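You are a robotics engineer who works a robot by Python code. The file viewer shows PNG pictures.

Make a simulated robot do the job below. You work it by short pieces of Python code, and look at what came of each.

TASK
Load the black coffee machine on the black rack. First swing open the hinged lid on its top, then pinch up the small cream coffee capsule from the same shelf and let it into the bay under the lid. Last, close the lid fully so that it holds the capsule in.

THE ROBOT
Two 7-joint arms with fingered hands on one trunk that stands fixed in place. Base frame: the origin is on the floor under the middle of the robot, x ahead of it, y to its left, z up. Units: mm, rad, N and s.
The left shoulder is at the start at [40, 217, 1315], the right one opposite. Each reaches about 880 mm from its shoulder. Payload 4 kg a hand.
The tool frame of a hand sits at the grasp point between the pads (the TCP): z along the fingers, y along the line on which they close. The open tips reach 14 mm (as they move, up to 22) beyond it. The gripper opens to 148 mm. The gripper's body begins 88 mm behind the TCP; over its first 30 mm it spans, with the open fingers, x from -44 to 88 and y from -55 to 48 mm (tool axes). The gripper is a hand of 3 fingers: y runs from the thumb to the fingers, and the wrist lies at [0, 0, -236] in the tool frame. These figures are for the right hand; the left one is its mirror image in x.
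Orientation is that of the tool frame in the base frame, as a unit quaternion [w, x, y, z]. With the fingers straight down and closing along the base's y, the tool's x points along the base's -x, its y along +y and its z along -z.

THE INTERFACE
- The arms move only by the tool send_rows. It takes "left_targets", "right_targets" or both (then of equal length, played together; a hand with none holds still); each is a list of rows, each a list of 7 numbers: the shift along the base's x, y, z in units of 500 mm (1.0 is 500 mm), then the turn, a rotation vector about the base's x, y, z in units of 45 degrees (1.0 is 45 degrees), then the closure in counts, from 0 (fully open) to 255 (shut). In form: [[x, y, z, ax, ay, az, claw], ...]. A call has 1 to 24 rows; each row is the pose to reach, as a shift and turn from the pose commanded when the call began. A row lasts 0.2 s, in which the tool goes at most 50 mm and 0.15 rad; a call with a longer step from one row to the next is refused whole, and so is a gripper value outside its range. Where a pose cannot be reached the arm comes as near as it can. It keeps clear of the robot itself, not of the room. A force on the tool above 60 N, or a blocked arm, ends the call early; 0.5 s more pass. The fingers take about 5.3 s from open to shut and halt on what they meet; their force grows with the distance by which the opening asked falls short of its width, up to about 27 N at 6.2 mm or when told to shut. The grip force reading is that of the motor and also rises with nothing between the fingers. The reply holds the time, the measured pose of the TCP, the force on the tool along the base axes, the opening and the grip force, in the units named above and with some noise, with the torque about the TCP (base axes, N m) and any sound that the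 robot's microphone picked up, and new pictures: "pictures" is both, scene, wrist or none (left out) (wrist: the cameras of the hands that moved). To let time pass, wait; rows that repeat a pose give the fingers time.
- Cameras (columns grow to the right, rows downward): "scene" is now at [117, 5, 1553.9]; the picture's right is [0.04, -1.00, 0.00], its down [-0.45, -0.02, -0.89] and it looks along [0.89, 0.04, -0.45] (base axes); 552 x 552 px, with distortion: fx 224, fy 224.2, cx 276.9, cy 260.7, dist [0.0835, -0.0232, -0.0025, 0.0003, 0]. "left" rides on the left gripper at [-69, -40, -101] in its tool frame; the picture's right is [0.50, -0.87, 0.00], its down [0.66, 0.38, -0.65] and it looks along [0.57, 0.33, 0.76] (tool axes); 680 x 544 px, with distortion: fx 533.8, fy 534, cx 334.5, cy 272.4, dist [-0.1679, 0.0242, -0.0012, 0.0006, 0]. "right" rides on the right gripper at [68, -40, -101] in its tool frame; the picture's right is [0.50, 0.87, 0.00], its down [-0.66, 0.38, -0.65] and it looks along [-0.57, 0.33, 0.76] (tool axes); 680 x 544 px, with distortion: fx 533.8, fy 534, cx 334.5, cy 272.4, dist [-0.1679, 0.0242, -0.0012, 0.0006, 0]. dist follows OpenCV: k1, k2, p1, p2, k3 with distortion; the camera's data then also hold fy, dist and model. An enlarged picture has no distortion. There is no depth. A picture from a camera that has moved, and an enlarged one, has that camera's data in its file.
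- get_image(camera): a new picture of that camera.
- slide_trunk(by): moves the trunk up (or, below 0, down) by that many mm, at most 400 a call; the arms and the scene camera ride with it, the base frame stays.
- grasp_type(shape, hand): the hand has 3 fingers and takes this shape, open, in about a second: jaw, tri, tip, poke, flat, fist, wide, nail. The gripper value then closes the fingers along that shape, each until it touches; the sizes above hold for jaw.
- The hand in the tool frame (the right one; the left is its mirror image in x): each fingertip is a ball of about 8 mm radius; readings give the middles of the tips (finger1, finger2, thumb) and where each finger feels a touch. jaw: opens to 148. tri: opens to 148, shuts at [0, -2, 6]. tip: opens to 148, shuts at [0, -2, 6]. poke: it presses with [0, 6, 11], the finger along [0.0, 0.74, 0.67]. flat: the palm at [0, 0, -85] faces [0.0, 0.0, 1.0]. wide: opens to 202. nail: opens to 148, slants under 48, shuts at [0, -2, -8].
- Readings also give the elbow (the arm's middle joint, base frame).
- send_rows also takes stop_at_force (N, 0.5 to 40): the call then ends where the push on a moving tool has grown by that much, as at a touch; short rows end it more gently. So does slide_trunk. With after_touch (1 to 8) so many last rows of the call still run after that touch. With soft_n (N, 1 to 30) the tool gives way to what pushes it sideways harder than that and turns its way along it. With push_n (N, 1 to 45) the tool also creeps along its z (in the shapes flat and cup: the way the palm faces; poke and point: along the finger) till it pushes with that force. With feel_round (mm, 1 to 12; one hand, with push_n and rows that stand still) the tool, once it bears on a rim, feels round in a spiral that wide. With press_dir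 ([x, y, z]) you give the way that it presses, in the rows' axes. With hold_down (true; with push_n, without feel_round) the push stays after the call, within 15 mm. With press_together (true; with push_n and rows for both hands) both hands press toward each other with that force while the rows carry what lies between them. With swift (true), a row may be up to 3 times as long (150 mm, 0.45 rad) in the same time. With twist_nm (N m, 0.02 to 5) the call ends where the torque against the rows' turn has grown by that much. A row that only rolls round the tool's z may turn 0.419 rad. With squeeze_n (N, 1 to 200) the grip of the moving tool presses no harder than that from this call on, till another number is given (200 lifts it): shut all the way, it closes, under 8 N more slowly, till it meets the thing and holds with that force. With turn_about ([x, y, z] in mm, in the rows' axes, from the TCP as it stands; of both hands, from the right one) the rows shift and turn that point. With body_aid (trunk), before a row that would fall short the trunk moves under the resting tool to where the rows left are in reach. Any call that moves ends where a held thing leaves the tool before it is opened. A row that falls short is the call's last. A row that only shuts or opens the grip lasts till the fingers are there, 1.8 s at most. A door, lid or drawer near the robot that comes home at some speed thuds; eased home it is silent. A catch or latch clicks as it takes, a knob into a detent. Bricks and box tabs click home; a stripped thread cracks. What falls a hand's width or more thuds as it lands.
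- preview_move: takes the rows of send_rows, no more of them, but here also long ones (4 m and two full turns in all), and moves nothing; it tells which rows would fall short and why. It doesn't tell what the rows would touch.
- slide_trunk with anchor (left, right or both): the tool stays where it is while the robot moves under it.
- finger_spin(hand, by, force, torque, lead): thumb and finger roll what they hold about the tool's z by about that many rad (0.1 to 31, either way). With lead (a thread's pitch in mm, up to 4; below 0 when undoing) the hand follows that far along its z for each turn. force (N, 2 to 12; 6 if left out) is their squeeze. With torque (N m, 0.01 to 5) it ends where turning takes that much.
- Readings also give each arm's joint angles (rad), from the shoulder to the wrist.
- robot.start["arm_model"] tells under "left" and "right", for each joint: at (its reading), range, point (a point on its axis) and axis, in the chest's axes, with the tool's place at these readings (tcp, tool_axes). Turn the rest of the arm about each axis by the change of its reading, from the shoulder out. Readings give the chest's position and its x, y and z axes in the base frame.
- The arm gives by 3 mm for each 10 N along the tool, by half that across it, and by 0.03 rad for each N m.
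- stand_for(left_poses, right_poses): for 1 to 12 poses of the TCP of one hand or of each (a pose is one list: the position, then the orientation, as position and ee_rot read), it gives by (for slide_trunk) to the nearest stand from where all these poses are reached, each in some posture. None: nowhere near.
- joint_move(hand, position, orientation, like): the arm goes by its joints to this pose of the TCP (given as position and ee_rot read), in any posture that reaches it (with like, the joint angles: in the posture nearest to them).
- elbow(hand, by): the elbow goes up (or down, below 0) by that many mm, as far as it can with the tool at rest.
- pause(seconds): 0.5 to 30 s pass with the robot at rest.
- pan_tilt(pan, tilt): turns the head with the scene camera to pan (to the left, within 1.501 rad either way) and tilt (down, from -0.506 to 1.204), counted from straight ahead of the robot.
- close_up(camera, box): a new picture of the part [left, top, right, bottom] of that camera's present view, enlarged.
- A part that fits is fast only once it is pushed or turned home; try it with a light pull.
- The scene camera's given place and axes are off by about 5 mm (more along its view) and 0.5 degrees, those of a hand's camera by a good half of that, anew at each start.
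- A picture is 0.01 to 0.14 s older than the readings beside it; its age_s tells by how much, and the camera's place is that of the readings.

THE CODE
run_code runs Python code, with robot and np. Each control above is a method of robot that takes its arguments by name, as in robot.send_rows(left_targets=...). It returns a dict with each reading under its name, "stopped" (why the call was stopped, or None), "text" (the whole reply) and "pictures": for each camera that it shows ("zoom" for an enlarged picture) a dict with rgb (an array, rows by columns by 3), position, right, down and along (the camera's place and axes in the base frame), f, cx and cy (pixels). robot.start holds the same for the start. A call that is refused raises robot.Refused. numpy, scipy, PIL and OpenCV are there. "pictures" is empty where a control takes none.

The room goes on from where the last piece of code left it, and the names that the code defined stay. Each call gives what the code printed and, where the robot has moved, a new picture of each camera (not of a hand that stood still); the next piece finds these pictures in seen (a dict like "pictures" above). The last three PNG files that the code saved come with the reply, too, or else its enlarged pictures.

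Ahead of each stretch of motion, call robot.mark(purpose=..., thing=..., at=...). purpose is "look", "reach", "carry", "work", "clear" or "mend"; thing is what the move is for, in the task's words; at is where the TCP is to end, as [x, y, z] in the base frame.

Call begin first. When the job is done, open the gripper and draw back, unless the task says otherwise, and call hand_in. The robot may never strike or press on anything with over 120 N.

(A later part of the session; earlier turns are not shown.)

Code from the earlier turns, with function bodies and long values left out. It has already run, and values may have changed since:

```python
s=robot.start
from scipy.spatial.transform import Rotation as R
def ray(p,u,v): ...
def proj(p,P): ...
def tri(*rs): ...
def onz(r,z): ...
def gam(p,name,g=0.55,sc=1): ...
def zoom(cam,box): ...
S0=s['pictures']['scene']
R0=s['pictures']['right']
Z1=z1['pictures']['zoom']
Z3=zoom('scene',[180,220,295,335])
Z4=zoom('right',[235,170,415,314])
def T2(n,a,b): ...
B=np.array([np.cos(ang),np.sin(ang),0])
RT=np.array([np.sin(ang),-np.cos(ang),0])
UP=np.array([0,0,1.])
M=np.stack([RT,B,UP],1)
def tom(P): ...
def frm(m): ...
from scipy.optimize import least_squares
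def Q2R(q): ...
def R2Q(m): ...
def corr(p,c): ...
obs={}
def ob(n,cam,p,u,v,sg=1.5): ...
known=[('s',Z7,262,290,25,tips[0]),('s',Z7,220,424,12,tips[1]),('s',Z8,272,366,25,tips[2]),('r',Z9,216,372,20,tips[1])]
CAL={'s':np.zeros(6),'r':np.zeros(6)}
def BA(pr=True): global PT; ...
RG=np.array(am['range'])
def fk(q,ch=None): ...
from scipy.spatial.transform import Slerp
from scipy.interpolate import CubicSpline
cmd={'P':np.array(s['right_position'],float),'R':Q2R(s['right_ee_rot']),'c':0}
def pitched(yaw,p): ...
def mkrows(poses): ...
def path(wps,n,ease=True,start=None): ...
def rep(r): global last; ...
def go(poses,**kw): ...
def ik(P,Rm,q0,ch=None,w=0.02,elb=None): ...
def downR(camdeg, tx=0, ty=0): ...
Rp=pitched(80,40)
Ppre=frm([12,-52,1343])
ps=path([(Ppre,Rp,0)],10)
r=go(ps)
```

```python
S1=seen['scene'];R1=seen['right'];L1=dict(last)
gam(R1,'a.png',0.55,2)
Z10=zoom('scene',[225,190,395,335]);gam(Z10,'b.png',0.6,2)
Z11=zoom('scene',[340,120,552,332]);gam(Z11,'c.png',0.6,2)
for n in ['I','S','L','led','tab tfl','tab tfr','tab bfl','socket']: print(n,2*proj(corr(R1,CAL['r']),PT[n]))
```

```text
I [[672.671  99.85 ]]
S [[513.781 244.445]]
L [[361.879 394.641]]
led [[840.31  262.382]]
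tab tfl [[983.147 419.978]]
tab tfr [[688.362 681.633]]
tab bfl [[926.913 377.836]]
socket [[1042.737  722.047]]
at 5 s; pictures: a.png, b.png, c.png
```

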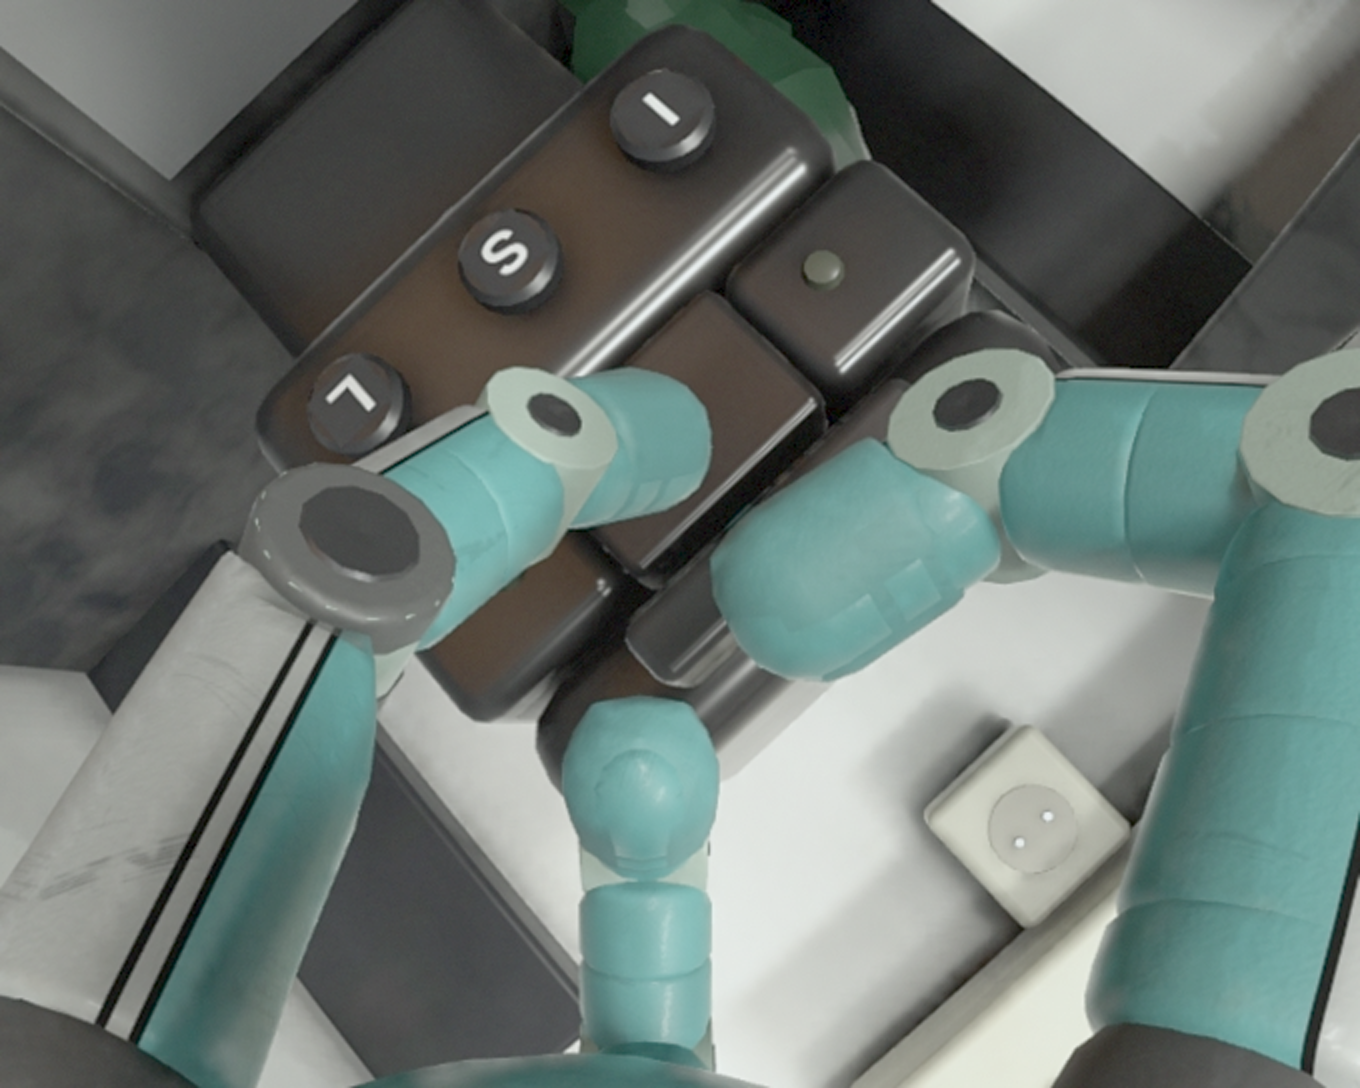

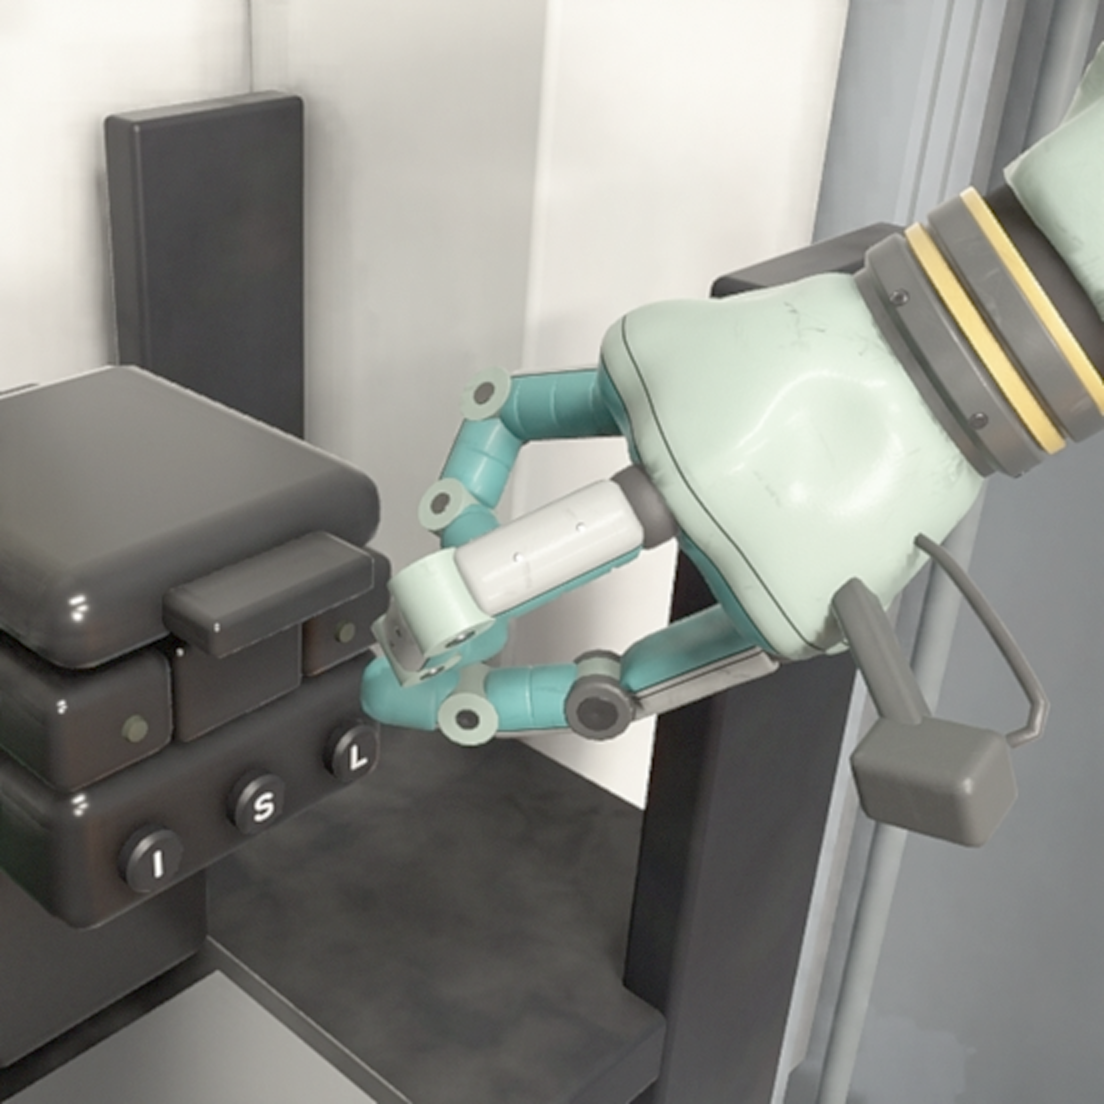

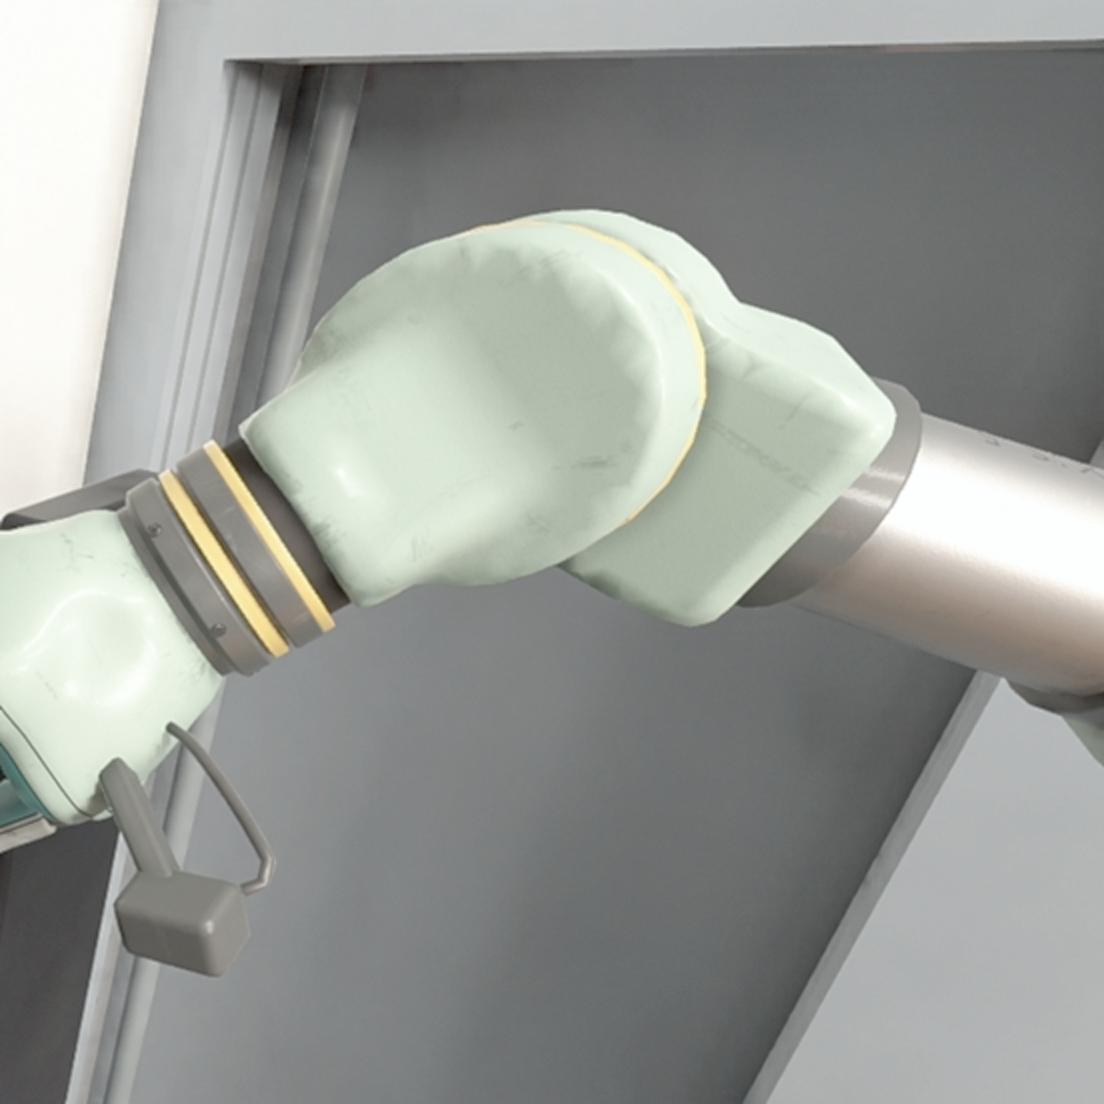

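```python
for n,uv in [('I',(660,108)),('S',(504,251)),('L',(350,400)),('led',(822,268)),('socket',(1026,728)),('tab tfr',(668,678))]:
    ob(n,'r',R1,uv[0]/2,uv[1]/2,1 if len(n)<4 else 3)
ob('blk tl','r',R1,815/2,400/2,2);ob('blk tl','s',Z3,349,278,3)
ob('blk bl','r',R1,708/2,296/2,2);ob('blk bl','s',Z3,350,342,3);ob('blk bl','r',Z4,406,190,5)
ob('tab bfr','r',R1,630/2,640/2,3);ob('tab bfr','s',Z3,489,231,4)
ob('trayBR','r',R1,169/2,178/2,1);ob('trayBR','s',Z1,299,343,1.5)
obs['trayFL']=[];ob('trayFL','s',Z1,271,486,1.5);ob('trayFL','r',R0,731/2,206/2,1)
obs['trayFR']=[];ob('trayFR','s',Z1,375,405,1.5);ob('trayFR','r',R0,546/2,251/2,1)
obs['trayBL']=[];ob('trayBL','s',Z1,198,406,1.5);ob('trayBL','r',Z4,559,30,3)
ob('trayBR','r',Z4,244,103,3)
th=np.array(L1['right_position'])+Q2R(L1['right_ee_rot'])@[0,-0.5,6]
print(2*proj(corr(Z10,CAL['s']),th),2*proj(corr(R1,CAL['r']),th),tom(th))
known.append(('s',Z10,392/2,692/2,4,th))
BA()
pts=fk(L1['right_joint angles'])[2];print(2*proj(corr(Z11,CAL['s']),pts[4:]))
for uv in [(590,210),(400,255),(470,585),(740,300),(890,410),(700,625),(245,428),(365,603),(1000,437),(900,643)]:
    o,d=ray(corr(Z11,CAL['s']),uv[0]/2,uv[1]/2)
    a=(pts[4]-pts[5]);a/=np.linalg.norm(a);n=np.cross(a,d);n/=np.linalg.norm(n)
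    a2=(pts[6]-pts[5]);n2=np.cross(a2,d);n2/=np.linalg.norm(n2)
    print(uv,'to wrist',np.linalg.norm(np.cross(pts[5]-o,d)).round(),'to forearm axis',abs((pts[5]-o)@n).round(),'to hand axis',abs((pts[5]-o)@n2).round())
```

```text
[[387.241 688.938]] [[664.368 433.214]] [   6.925  -49.566 1340.339]
{'s': array([ 5.355, -0.024, -3.326, -0.   ,  0.008, -0.006]), 'r': array([ 0.946,  1.697, -2.19 , -0.006, -0.001,  0.002])} 9.307316443726107
I [ 451.4   61.6 1276.9] [ -36.8   -2.4 1276.9]
S [ 479.6   33.5 1276.8] [   3.    -2.8 1276.8]
L [ 507.9    5.5 1276.9] [  42.8   -3.1 1276.9]
led [ 456.7   67.  1319.5] [ -36.8    5.1 1319.5]
tab tfl [ 445.7   41.9 1361.5] [ -27.1  -20.5 1361.5]
tab tfr [ 488.7    2.1 1358.3] [  31.4  -18.9 1358.3]
tab tbl [ 461.9   56.5 1361.7] [ -25.7    1.3 1361.7]
tab tbr [ 503.1   17.4 1360.2] [  31.     2.1 1360.2]
tab bfl [ 447.1   42.  1350.9] [ -26.1  -19.4 1350.9]
ctop [ 453.8  222.9 1102.1] [-147.7  114.8 1102.1]
cbase [ 453.9  223.1 1079.4] [-147.8  114.9 1079.4]
postFR [ 594.  -129.5 1406.1] [ 198.7  -39.6 1406.1]
postBR1 [ 850.8  126.9 1405.9] [ 203.4  323.3 1405.9]
postBR2 [ 940.6   51.4 1401.3] [ 320.5  332.  1401.3]
lrack [ 320.3  147.6 1401.5] [-190.7  -32.4 1401.5]
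micro [ 326.7  163.4 1421.1] [-197.1  -16.6 1421.1]
shelfFL [ 332.3  147.3 1069.9] [-181.9  -24.2 1069.9]
machBL [ 591.   232.2 1332. ] [ -56.1  217.2 1332. ]
lidBL [ 534.2  170.1 1367.4] [ -53.3  133.1 1367.4]
lidBR [ 613.9   90.9 1368.1] [  59.   132.1 1368.1]
trayFL [ 437.9   69.9 1108.1] [ -52.2   -5.9 1108.1]
trayFR [ 515.4   -7.9 1109.4] [  57.5   -7.4 1109.4]
trayBL [ 512.2  143.1 1104.1] [ -50.2   98.4 1104.1]
socket [ 698.5  319.9 1439.3] [ -40.4  355.1 1439.3]
blk tl [ 471.3   56.1 1336.1] [ -18.7    7.6 1336.1]
blk bl [ 471.2   56.7 1306.9] [ -19.2    7.9 1306.9]
tab bfr [ 489.1    2.2 1349.6] [  31.6  -18.5 1349.6]
trayBR [ 588.6   65.1 1106.9] [  58.9   96.  1106.9]
[[1387.522  679.409]
 [ 508.862  393.231]
 [ 287.21   523.935]]
(590, 210) to wrist 41.0 to forearm axis 40.0 to hand axis 27.0
(400, 255) to wrist 42.0 to forearm axis 21.0 to hand axis 42.0
(470, 585) to wrist 46.0 to forearm axis 44.0 to hand axis 35.0
(740, 300) to wrist 44.0 to forearm axis 32.0 to hand axis 8.0
(890, 410) to wrist 67.0 to forearm axis 21.0 to hand axis 44.0
(700, 625) to wrist 67.0 to forearm axis 35.0 to hand axis 67.0
(245, 428) to wrist 58.0 to forearm axis 26.0 to hand axis 27.0
(365, 603) to wrist 57.0 to forearm axis 57.0 to hand axis 27.0
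(1000, 437) to wrist 83.0 to forearm axis 22.0 to hand axis 59.0
(900, 643) to wrist 91.0 to forearm axis 25.0 to hand axis 88.0
at 5 s; pictures: none, as the robot has not moved
```

```python
Rt=Q2R(L1['right_ee_rot']);Pt=np.array(L1['right_position'])
def onplane_tool(p,uv,rad,off):
    o,d=ray(p,*uv);o=Rt.T@(o-Pt);d=Rt.T@d
    n=np.array([-rad[1],rad[0],0]);n*=np.sign(n@o)
    X=o+d*(off-n@o)/(n@d);return np.array([X@[*rad,0],X[2]])
c10=corr(Z10,CAL['s']);c1=corr(R1,CAL['r'])
for n,uv,rad in [('f2 pip',(484,392),(-.866,.5)),('f2 dip',(441,503),(-.866,.5)),('th pip',(598,712),(0,-1)),('th dip',(465,719),(0,-1))]:
    print(n,onplane_tool(c10,np.array(uv)/2,rad,8))
for n,uv,rad in [('f1 dip',(967,404),(.866,.5)),('f1 pip',(1350,424),(.866,.5)),('th pip',(360,530),(0,-1)),('th dip',(553,414),(0,-1))]:
    print(n,onplane_tool(c1,np.array(uv)/2,rad,8))
def sdbox(p,c,h,r):
    q=np.abs(p-c)-(np.array(h)-r);return np.linalg.norm(np.maximum(q,0),axis=-1)+np.minimum(q.max(-1),0)-r
def fing(rad,prof,n=6):
    prof=np.array(prof,float);out=[]
    for a,b in zip(prof[:-1],prof[1:]): out+=[a+(b-a)*t for t in np.linspace(0,1,n)]
    out=np.array(out);return np.c_[out[:,0]*rad[0],out[:,0]*rad[1],out[:,1]]
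curl=[(38,-88),(62,-48),(37,-31),(18,-32)]
F2=fing((-.866,.5),curl);F1=fing((.866,.5),curl)
for yaw,p,x in [(80,40,3),(80,40,18),(75,33,10),(72,30,10),(72,30,16),(75,25,10),(70,25,8)]:
    Rm=pitched(yaw,p);P=frm([x,-10,1337])-Rm@[0,-.5,6]
    W=tom(P+np.r_[F1,F2]@Rm.T)
    q,e=ik(P,Rm,np.array(L1['right_joint angles']))
    print(yaw,p,x,'tab',(sdbox(W,[2.5,-9,1355],[30,12,6],2).min()-9).round(1),'lid',(sdbox(W,[3,69,1354],[61,67,15],11).min()-9).round(1),q,round(e,1))
```

```text
f2 pip [ 65.52  -48.794]
f2 dip [ 38.512 -27.709]
Traceback (most recent call last):
  File "code12", line 9, in <module>
    print(n,onplane_tool(c10,np.array(uv)/2,rad,8))
            ~~~~~~~~~~~~^^^^^^^^^^^^^^^^^^^^^^^^^^
  File "code12", line 5, in onplane_tool
    n=np.array([-rad[1],rad[0],0]);n*=np.sign(n@o)
                                   ^^^^^^^^^^^^^^^
numpy._core._exceptions._UFuncOutputCastingError: Cannot cast ufunc 'multiply' output from dtype('float64') to dtype('int64') with casting rule 'same_kind'
at 5 s; pictures: none, as the robot has not moved
```

```python
for n,uv,rad in [('th pip',(598,712),(0.,-1.)),('th dip',(465,719),(0.,-1.))]:
    print(n,onplane_tool(c10,np.array(uv)/2,rad,8))
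for n,uv,rad in [('f1 dip',(967,404),(.866,.5)),('f1 pip',(1350,424),(.866,.5)),('th pip',(360,530),(0.,-1.)),('th dip',(553,414),(0.,-1.))]:
    print(n,onplane_tool(c1,np.array(uv)/2,rad,8))
def sdbox(p,c,h,r):
    q=np.abs(p-c)-(np.array(h)-r);return np.linalg.norm(np.maximum(q,0),axis=-1)+np.minimum(q.max(-1),0)-r
def fing(rad,prof,n=6):
    prof=np.array(prof,float);out=[]
    for a,b in zip(prof[:-1],prof[1:]): out+=[a+(b-a)*t for t in np.linspace(0,1,n)]
    out=np.array(out);return np.c_[out[:,0]*rad[0],out[:,0]*rad[1],out[:,1]]
curl=[(38,-88),(64,-48),(38,-29),(18,-32)]
F2=fing((-.866,.5),curl);F1=fing((.866,.5),curl)
for yaw,p,x in [(80,40,3),(80,40,18),(75,33,10),(72,30,10),(72,30,16),(75,25,10),(70,25,8)]:
    Rm=pitched(yaw,p);P=frm([x,-10,1337])-Rm@[0,-.5,6]
    W=tom(P+np.r_[F1,F2]@Rm.T)
    q,e=ik(P,Rm,np.array(L1['right_joint angles']))
    print(yaw,p,x,'tab',(sdbox(W,[2.5,-9,1355],[30,12,6],2).min()-9).round(1),'lid',(sdbox(W,[3,69,1354],[61,67,15],11).min()-9).round(1),q,round(e,1))
```

```text
th pip [ 32.119 -40.686]
th dip [ 15.912 -10.315]
f1 dip [ 35.552 -23.643]
f1 pip [ 61.336 -44.765]
th pip [ 33.93  -40.354]
th dip [ 19.063 -13.173]
80 40 3 tab -1.2 lid 3.1 [ 1.88   0.612 -1.416  1.835 -1.428  1.112  2.709] 0.0
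80 40 18 tab 5.5 lid 3.1 [ 1.871  0.625 -1.414  1.798 -1.409  1.137  2.644] 0.0
75 33 10 tab 0.3 lid 7.3 [ 1.823  0.683 -1.394  1.943 -1.516  0.946  2.899] 0.0
72 30 10 tab 1.2 lid 10.0 [ 2.066  0.709 -1.746  2.007 -1.33   0.589  3.002] 0.0
72 30 16 tab 5.0 lid 10.0 [ 1.943  0.724 -1.584  1.992 -1.447  0.721  3.002] 0.0
75 25 10 tab 2.0 lid 9.7 [ 1.723  0.735 -1.347  2.006 -1.539  0.791  2.945] 0.0
70 25 8 tab 1.5 lid 12.9 [ 2.265  0.68  -2.064  2.078 -1.083  0.213  3.002] 0.0
at 5 s; pictures: none, as the robot has not moved
```

```python
BALL=np.array([0,-.5,6])
def ballpose(m,yaw,p):
    Rm=pitched(yaw,p);return (frm(m)-Rm@BALL,Rm,0)
u=ballpose([17,-10,1336],77,32)
robot.mark(purpose='reach',thing='tab of the hinged lid',at=u[0].tolist())
r=go(path([ballpose([15,-32,1336],78,35),u],4),pictures='wrist')
gam(r['pictures']['right'],'a.png')
F=np.linalg.norm(r['right_ft_force'])
H=np.array([130,1346.])
def arc(a,rad,x=17):
    a=np.radians(a);return [x,H[0]-rad*np.cos(a),H[1]+rad*np.sin(a)]
if F<3 and not r['stopped']:
    ps=[ballpose(arc(a,140),77,32) for a in (0,4,8,13,19,25,31,37)]
    robot.mark(purpose='work',thing='hinged lid',at=ps[-1][0].tolist())
    r=go(ps,stop_at_force=22)
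    Z12=zoom('scene',[180,180,320,320]);gam(Z12,'b.png',0.55,2)
```

```text
stopped None | pos [482.6, 13.6, 1340.9] m [  19.1  -14.9 1340.9] | F [-0.8, 0.0, 0.1] T [-0.02, -0.02, 0.01] | w 0.0 0.1
 tips [[15.8, 8.9, -31.8], [-17.1, 8.7, -32.2], [-0.3, -0.8, 6.0]] q [1.803, 0.695, -1.374, 1.925, -1.461, 0.951, 2.812] elbow [331.8, -427.7, 1387.7] [ 219. -436. 1388.] chest [3.4, 0.6, 1314.7]
  {"right joints allow a turn about the tool's z of": [0.175, -5.76]}
stopped None | pos [501.3, 35.5, 1433.9] m [  17.1   13.8 1433.9] | F [0.9, -1.4, -0.2] T [0.01, -0.01, 0.02] | w 0.0 0.0
 tips [[15.8, 8.9, -31.8], [-17.1, 8.7, -32.2], [-0.3, -0.8, 6.0]] q [1.948, 0.559, -1.319, 1.655, -1.365, 1.136, 2.69] elbow [340.9, -386.1, 1442.4] [ 197. -400. 1442.] chest [3.6, 0.7, 1314.7]
  {'right_touch': [None, None, [-1.7, 6.9, 6.8]], "right joints allow a turn about the tool's z of": [0.349, -5.585]}
at 11 s; pictures: scene, right, a.png, b.png
```

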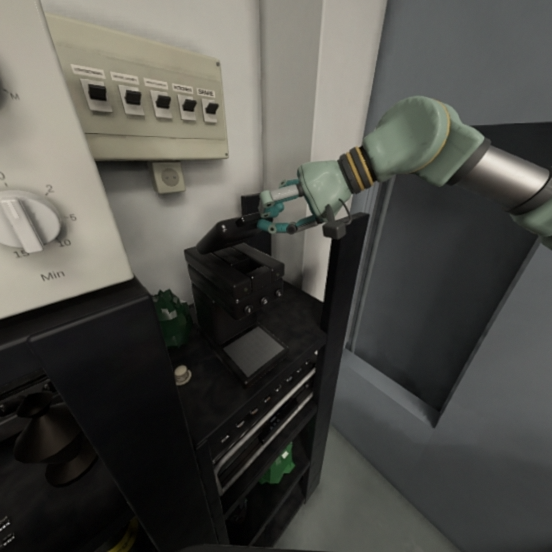

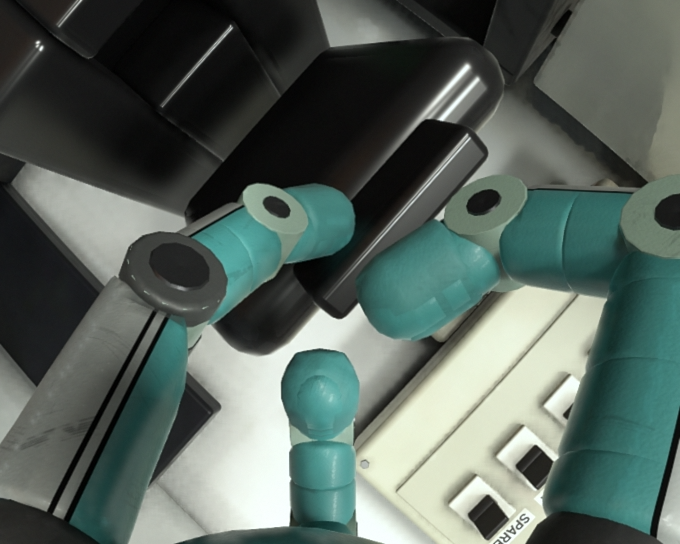

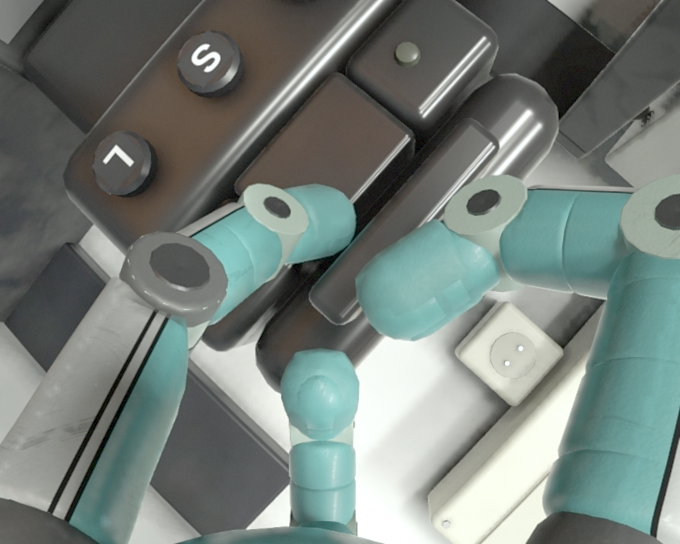

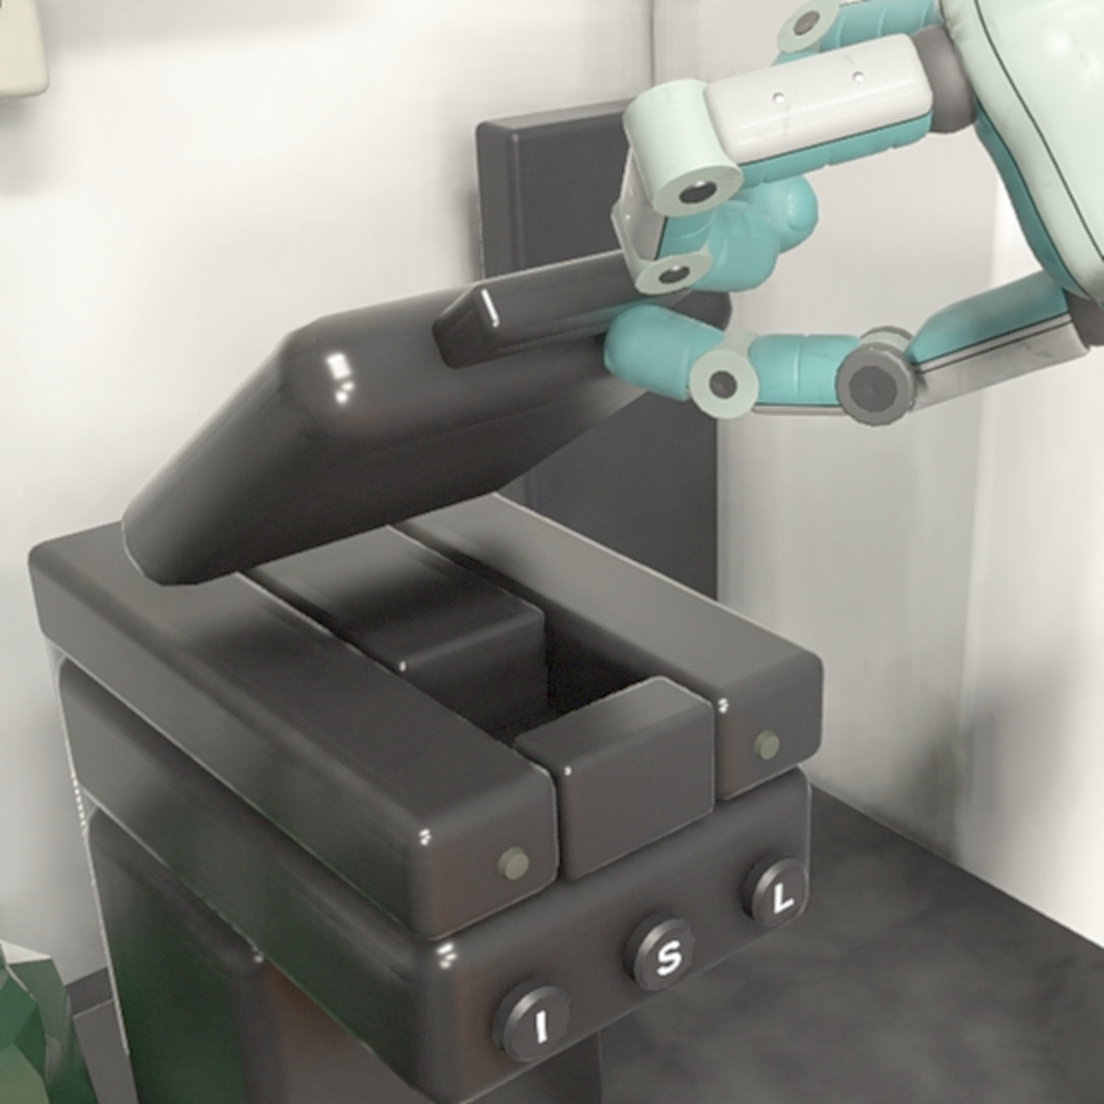

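```python
S2=seen['scene'];R2=seen['right'];L2=dict(last)
def onm(p,uv,ax,val):
    o,d=ray(p,*uv);o=tom(o);d=d@M;return o+d*(val-o[ax])/d[ax]
c12=corr(Z12,CAL['s']);c3=corr(Z3,CAL['s'])
A_=np.array([onm(c3,uv,0,-26.5) for uv in [(376,256),(378,280),(341,233)]])
B_=np.array([onm(c12,np.array(uv)/2,0,-26.5) for uv in [(479,286),(497,329),(434,324),(450,366)]])
print(A_,B_)
for a in (37,39,41,43):
    t=np.radians(a);Rr=np.array([[np.cos(t),np.sin(t)],[-np.sin(t),np.cos(t)]])
    print(a,np.linalg.solve(np.eye(2)-Rr,B_[:3,1:].mean(0)-Rr@A_[:,1:].mean(0)))
e=np.array([onm(c12,np.array(uv)/2,0,-50) for uv in [(130,510),(285,338),(170,584)]]);print(e,np.degrees(np.arctan2(e[1,2]-e[0,2],e[0,1]-e[1,1])))
for uv in [(516,738),(660,677),(541,610),(396,662),(563,768),(711,704)]: print('bay',onm(c12,np.array(uv)/2,2,1336.5))
gam(R2,'a.png',0.5,2)
```

```text
[[ -26.5    -19.554 1360.901]
 [ -26.5    -20.274 1351.23 ]
 [ -26.5      0.676 1361.998]] [[ -26.5     19.538 1451.289]
 [ -26.5     14.046 1443.405]
 [ -26.5     37.455 1439.07 ]
 [ -26.5     32.456 1430.857]]
37 [ 134.642 1346.427]
39 [ 127.512 1349.453]
41 [ 121.052 1352.195]
43 [ 115.168 1354.692]
[[ -50.     156.656 1364.673]
 [ -50.      60.034 1435.582]
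 [ -50.     138.608 1348.917]] 36.274237887213594
bay [ -18.439   28.03  1336.5  ]
bay [  27.268   28.081 1336.5  ]
bay [  28.329   79.829 1336.5  ]
bay [ -18.056   80.765 1336.5  ]
bay [ -18.639    9.347 1336.5  ]
bay [  27.442    8.674 1336.5  ]
at 11 s; pictures: a.png
```

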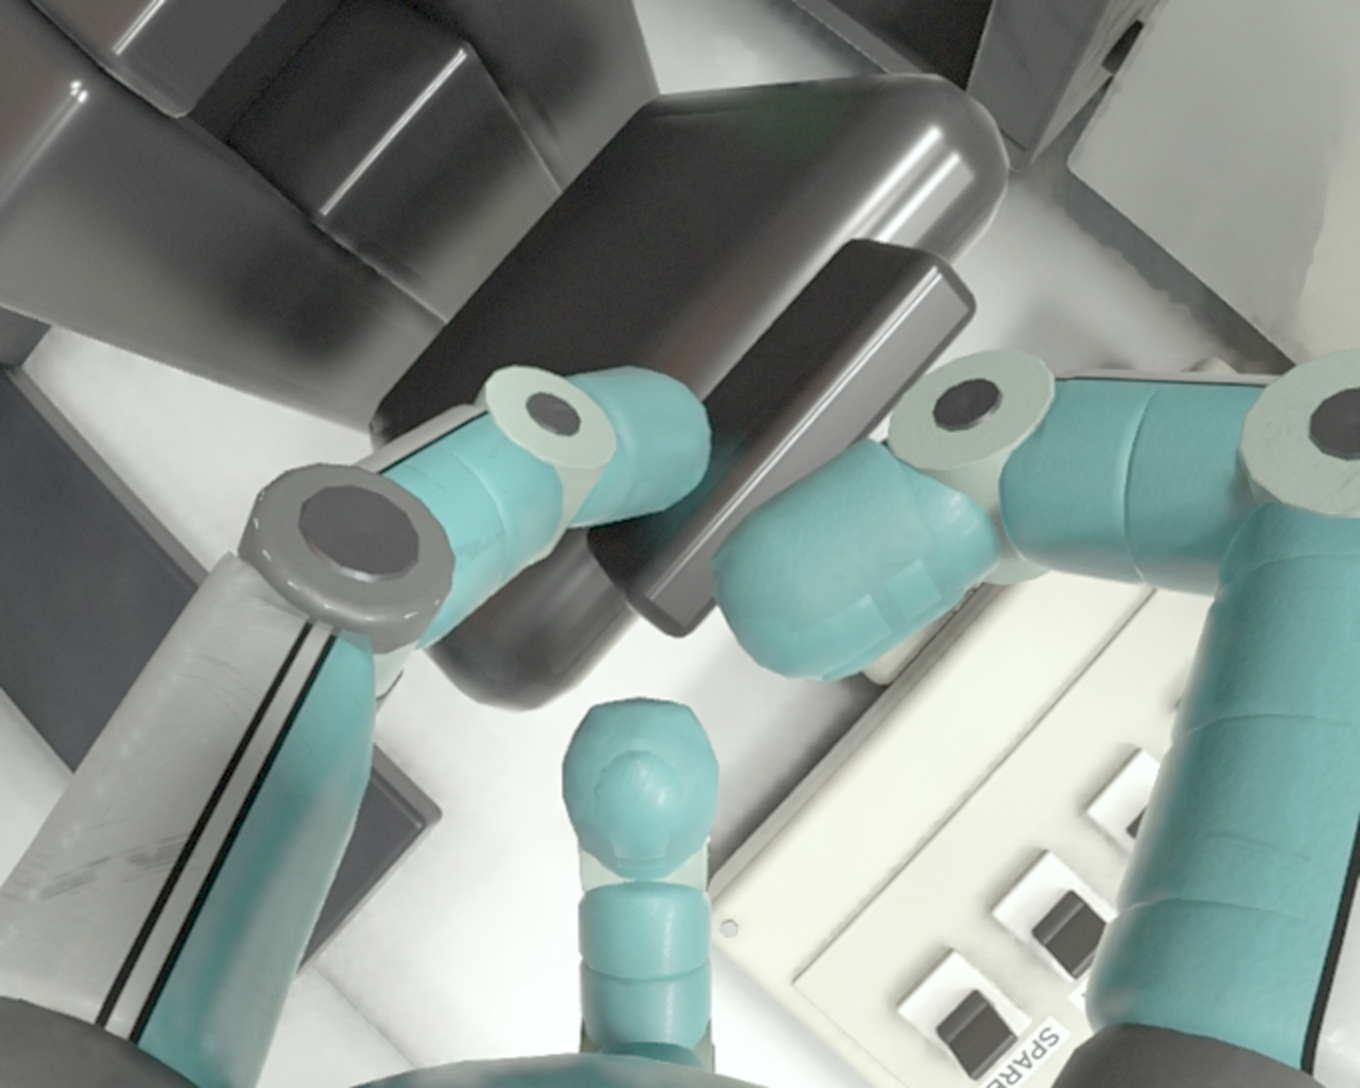

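```python
H=np.array([139,1345.])
def yp(a): return np.interp(a,[35,100],[77,68]),np.interp(a,[35,100],[32,32])
ps=[ballpose(arc(a,148),*yp(a)) for a in (39,45,52,59,65,70,74,77)]
ps2=[ballpose(arc(a,148),*yp(a)) for a in np.linspace(78,100,22)]
robot.mark(purpose='work',thing='hinged lid',at=ps2[-1][0].tolist())
r=go(ps,stop_at_force=6,pictures='both')
S3=r['pictures']['scene'];R3=r['pictures']['right'];gam(R3,'a.png')
if not r['stopped']:
    r=go(ps2,stop_at_force=3)
Z13=zoom('scene',[160,150,330,320]);gam(Z13,'b.png',0.55,2)
```

```text
stopped None | pos [561.6, 97.7, 1494.1] m [  16.9  100.4 1494.1] | F [-0.9, -0.6, 0.0] T [-0.03, -0.02, 0.0] | w 0.0 0.1
 tips [[15.8, 8.9, -31.8], [-17.1, 8.7, -32.2], [-0.3, -0.8, 6.0]] q [2.058, 0.291, -1.361, 1.237, -1.386, 1.215, 2.642] elbow [354.9, -294.0, 1488.3] [ 142. -324. 1488.] chest [3.3, 1.0, 1315.0]
  {'right_touch': [None, None, [-5.5, 1.1, 14.4]], "right joints allow a turn about the tool's z of": [0.349, -5.585]}
clock: 18.3
left_position: [48.3, 243.9, 468.7]
left_ee_rot: [0.029, 0.811, 0.582, 0.052]
left_ft_force: [1.0, -0.3, 0.2]
left_torque: [-0.01, 0.0, -0.01]
left_gripper_width: 147.8
left_gripper_force: 0.1
left_shape: jaw
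left_fingertips: [[-71.4, 41.2, 5.6], [70.4, 40.7, 6.4], [0.4, -82.3, 6.3]]
left_joint angles: [-0.389, 0.113, -0.195, 0.845, 0.061, -0.377, 0.028]
left_elbow: [-71.2, 252.7, 965.3]
right_position: [577.7, 113.7, 1496.0]
right_ee_rot: [0.084, 0.152, 0.862, 0.476]
right_ft_force: [-0.7, -0.4, -1.0]
right_torque: [-0.04, 0.0, 0.02]
right_gripper_width: 0.0
right_gripper_force: 0.2
right_shape: poke
right_fingertips: [[15.8, 8.9, -31.8], [-17.1, 8.7, -32.2], [-0.3, -0.8, 6.0]]
right_touch: [-, -, [-5.4, 0.8, 15.2]]
right_joint angles: [2.063, 0.223, -1.372, 1.131, -1.388, 1.225, 2.611]
right_elbow: [357.0, -268.9, 1491.8]
right joints allow a turn about the tool's z of: [0.349, -5.585]
trunk travel left (down, up): [-485.0, 21.0]
chest position: [3.4, 1.2, 1315.0]
chest axes: [[1.0, 0.0001, -0.0026], [-0.0001, 1.0, -0.0002], [0.0026, 0.0002, 1.0]]
head pan, tilt: [0.044, 0.469]
stopped in row 11 (right hand): the force on the tool changed by as much as was asked; the commanded pose now lies on the row's line, as far along as the tool got
stopped stopped in row 11 (right hand): the force on the tool changed by as much as was asked; the commanded pose now lies on the row's line, as far along as the tool got | pos [577.7, 113.7, 1496.0] m [  17.2  123.1 1496. ] | F [-0.7, -0.4, -1.0] T [-0.04, 0.0, 0.02] | w 0.0 0.2
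 tips [[15.8, 8.9, -31.8], [-17.1, 8.7, -32.2], [-0.3, -0.8, 6.0]] q [2.063, 0.223, -1.372, 1.131, -1.388, 1.225, 2.611] elbow [357.0, -268.9, 1491.8] [ 126. -305. 1492.] chest [3.4, 1.2, 1315.0]
  {'right_touch': [None, None, [-5.4, 0.8, 15.2]], "right joints allow a turn about the tool's z of": [0.349, -5.585], 'stopped in row 11 (right hand)': "the force on the tool changed by as much as was asked; the commanded pose now lies on the row's line, as far along as the tool got"}
at 18 s; pictures: scene, right, a.png, b.png
```

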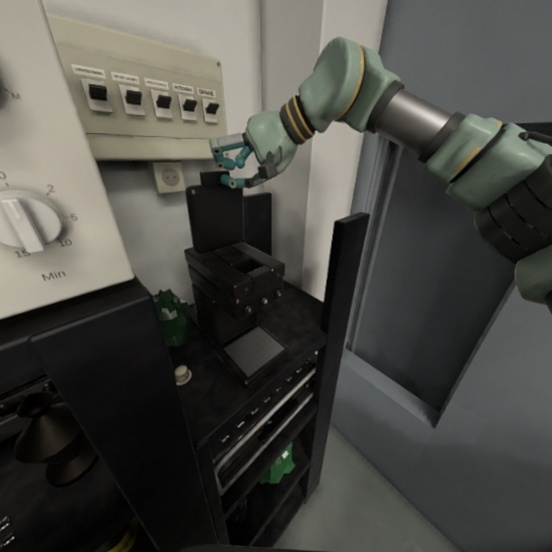

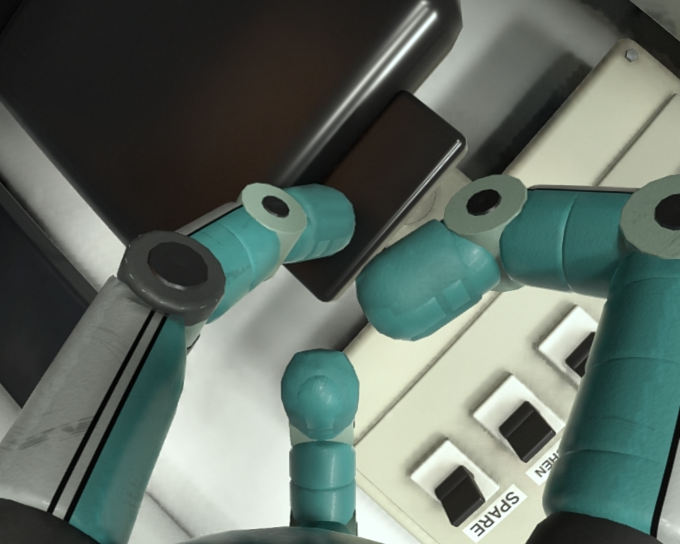

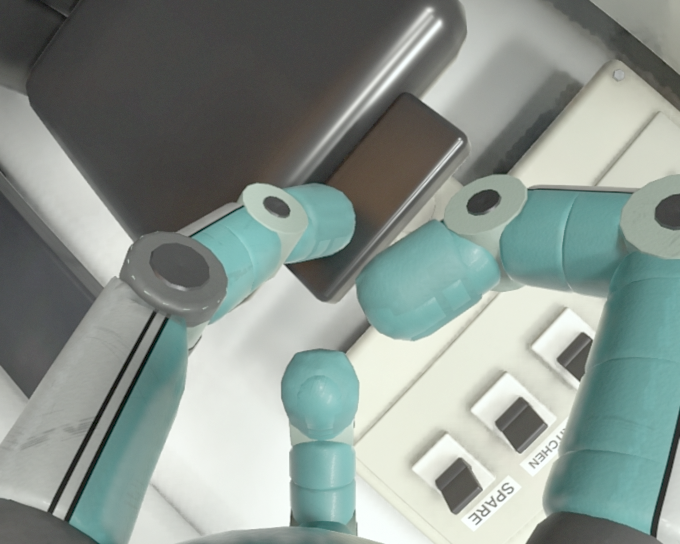

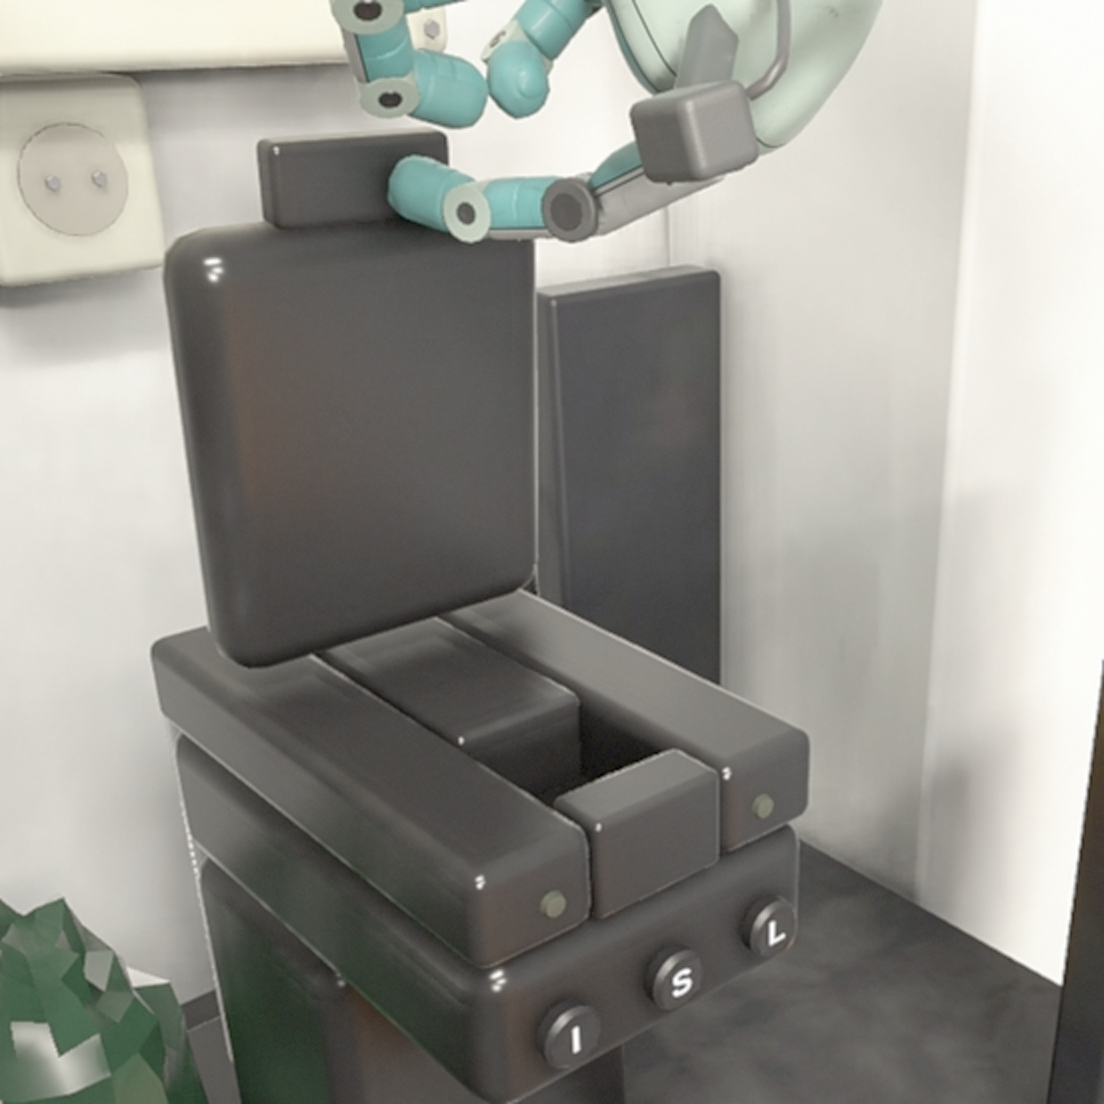

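```python
S4=seen['scene'];R4=seen['right'];L4=dict(last)
def go(poses,**kw):
    r=robot.send_rows(right_targets=mkrows(poses),**kw)
    cmd['P'],cmd['R'],cmd['c']=poses[-1]
    if r['stopped']:
        cmd['P']=np.array(r['right_position'],float);cmd['R']=Q2R(r['right_ee_rot'])
    rep(r);return r
ps2=[ballpose(arc(a,148),*yp(a)) for a in np.linspace(86.7,104,24)]
r=go(ps2,stop_at_force=4)
Z14=zoom('scene',[160,150,330,320]);gam(Z14,'b.png',0.55,2)
```

```text
stopped stopped in row 3 (right hand): the force on the tool changed by as much as was asked; the commanded pose now lies on the row's line, as far along as the tool got | pos [577.4, 112.4, 1496.9] m [  17.9  122.  1496.9] | F [-2.0, -1.0, -0.1] T [0.0, 0.02, 0.0] | w 0.0 0.0
 tips [[15.8, 8.9, -31.8], [-17.1, 8.7, -32.2], [-0.3, -0.8, 6.0]] q [2.061, 0.225, -1.37, 1.133, -1.389, 1.216, 2.625] elbow [353.9, -266.9, 1490.1] [ 123. -306. 1490.] chest [2.8, 0.7, 1315.0]
  {'right_touch': [None, None, [-5.0, 1.3, 15.1]], "right joints allow a turn about the tool's z of": [0.349, -5.585], 'stopped in row 3 (right hand)': "the force on the tool changed by as much as was asked; the commanded pose now lies on the row's line, as far along as the tool got"}
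at 19 s; pictures: scene, b.png
```

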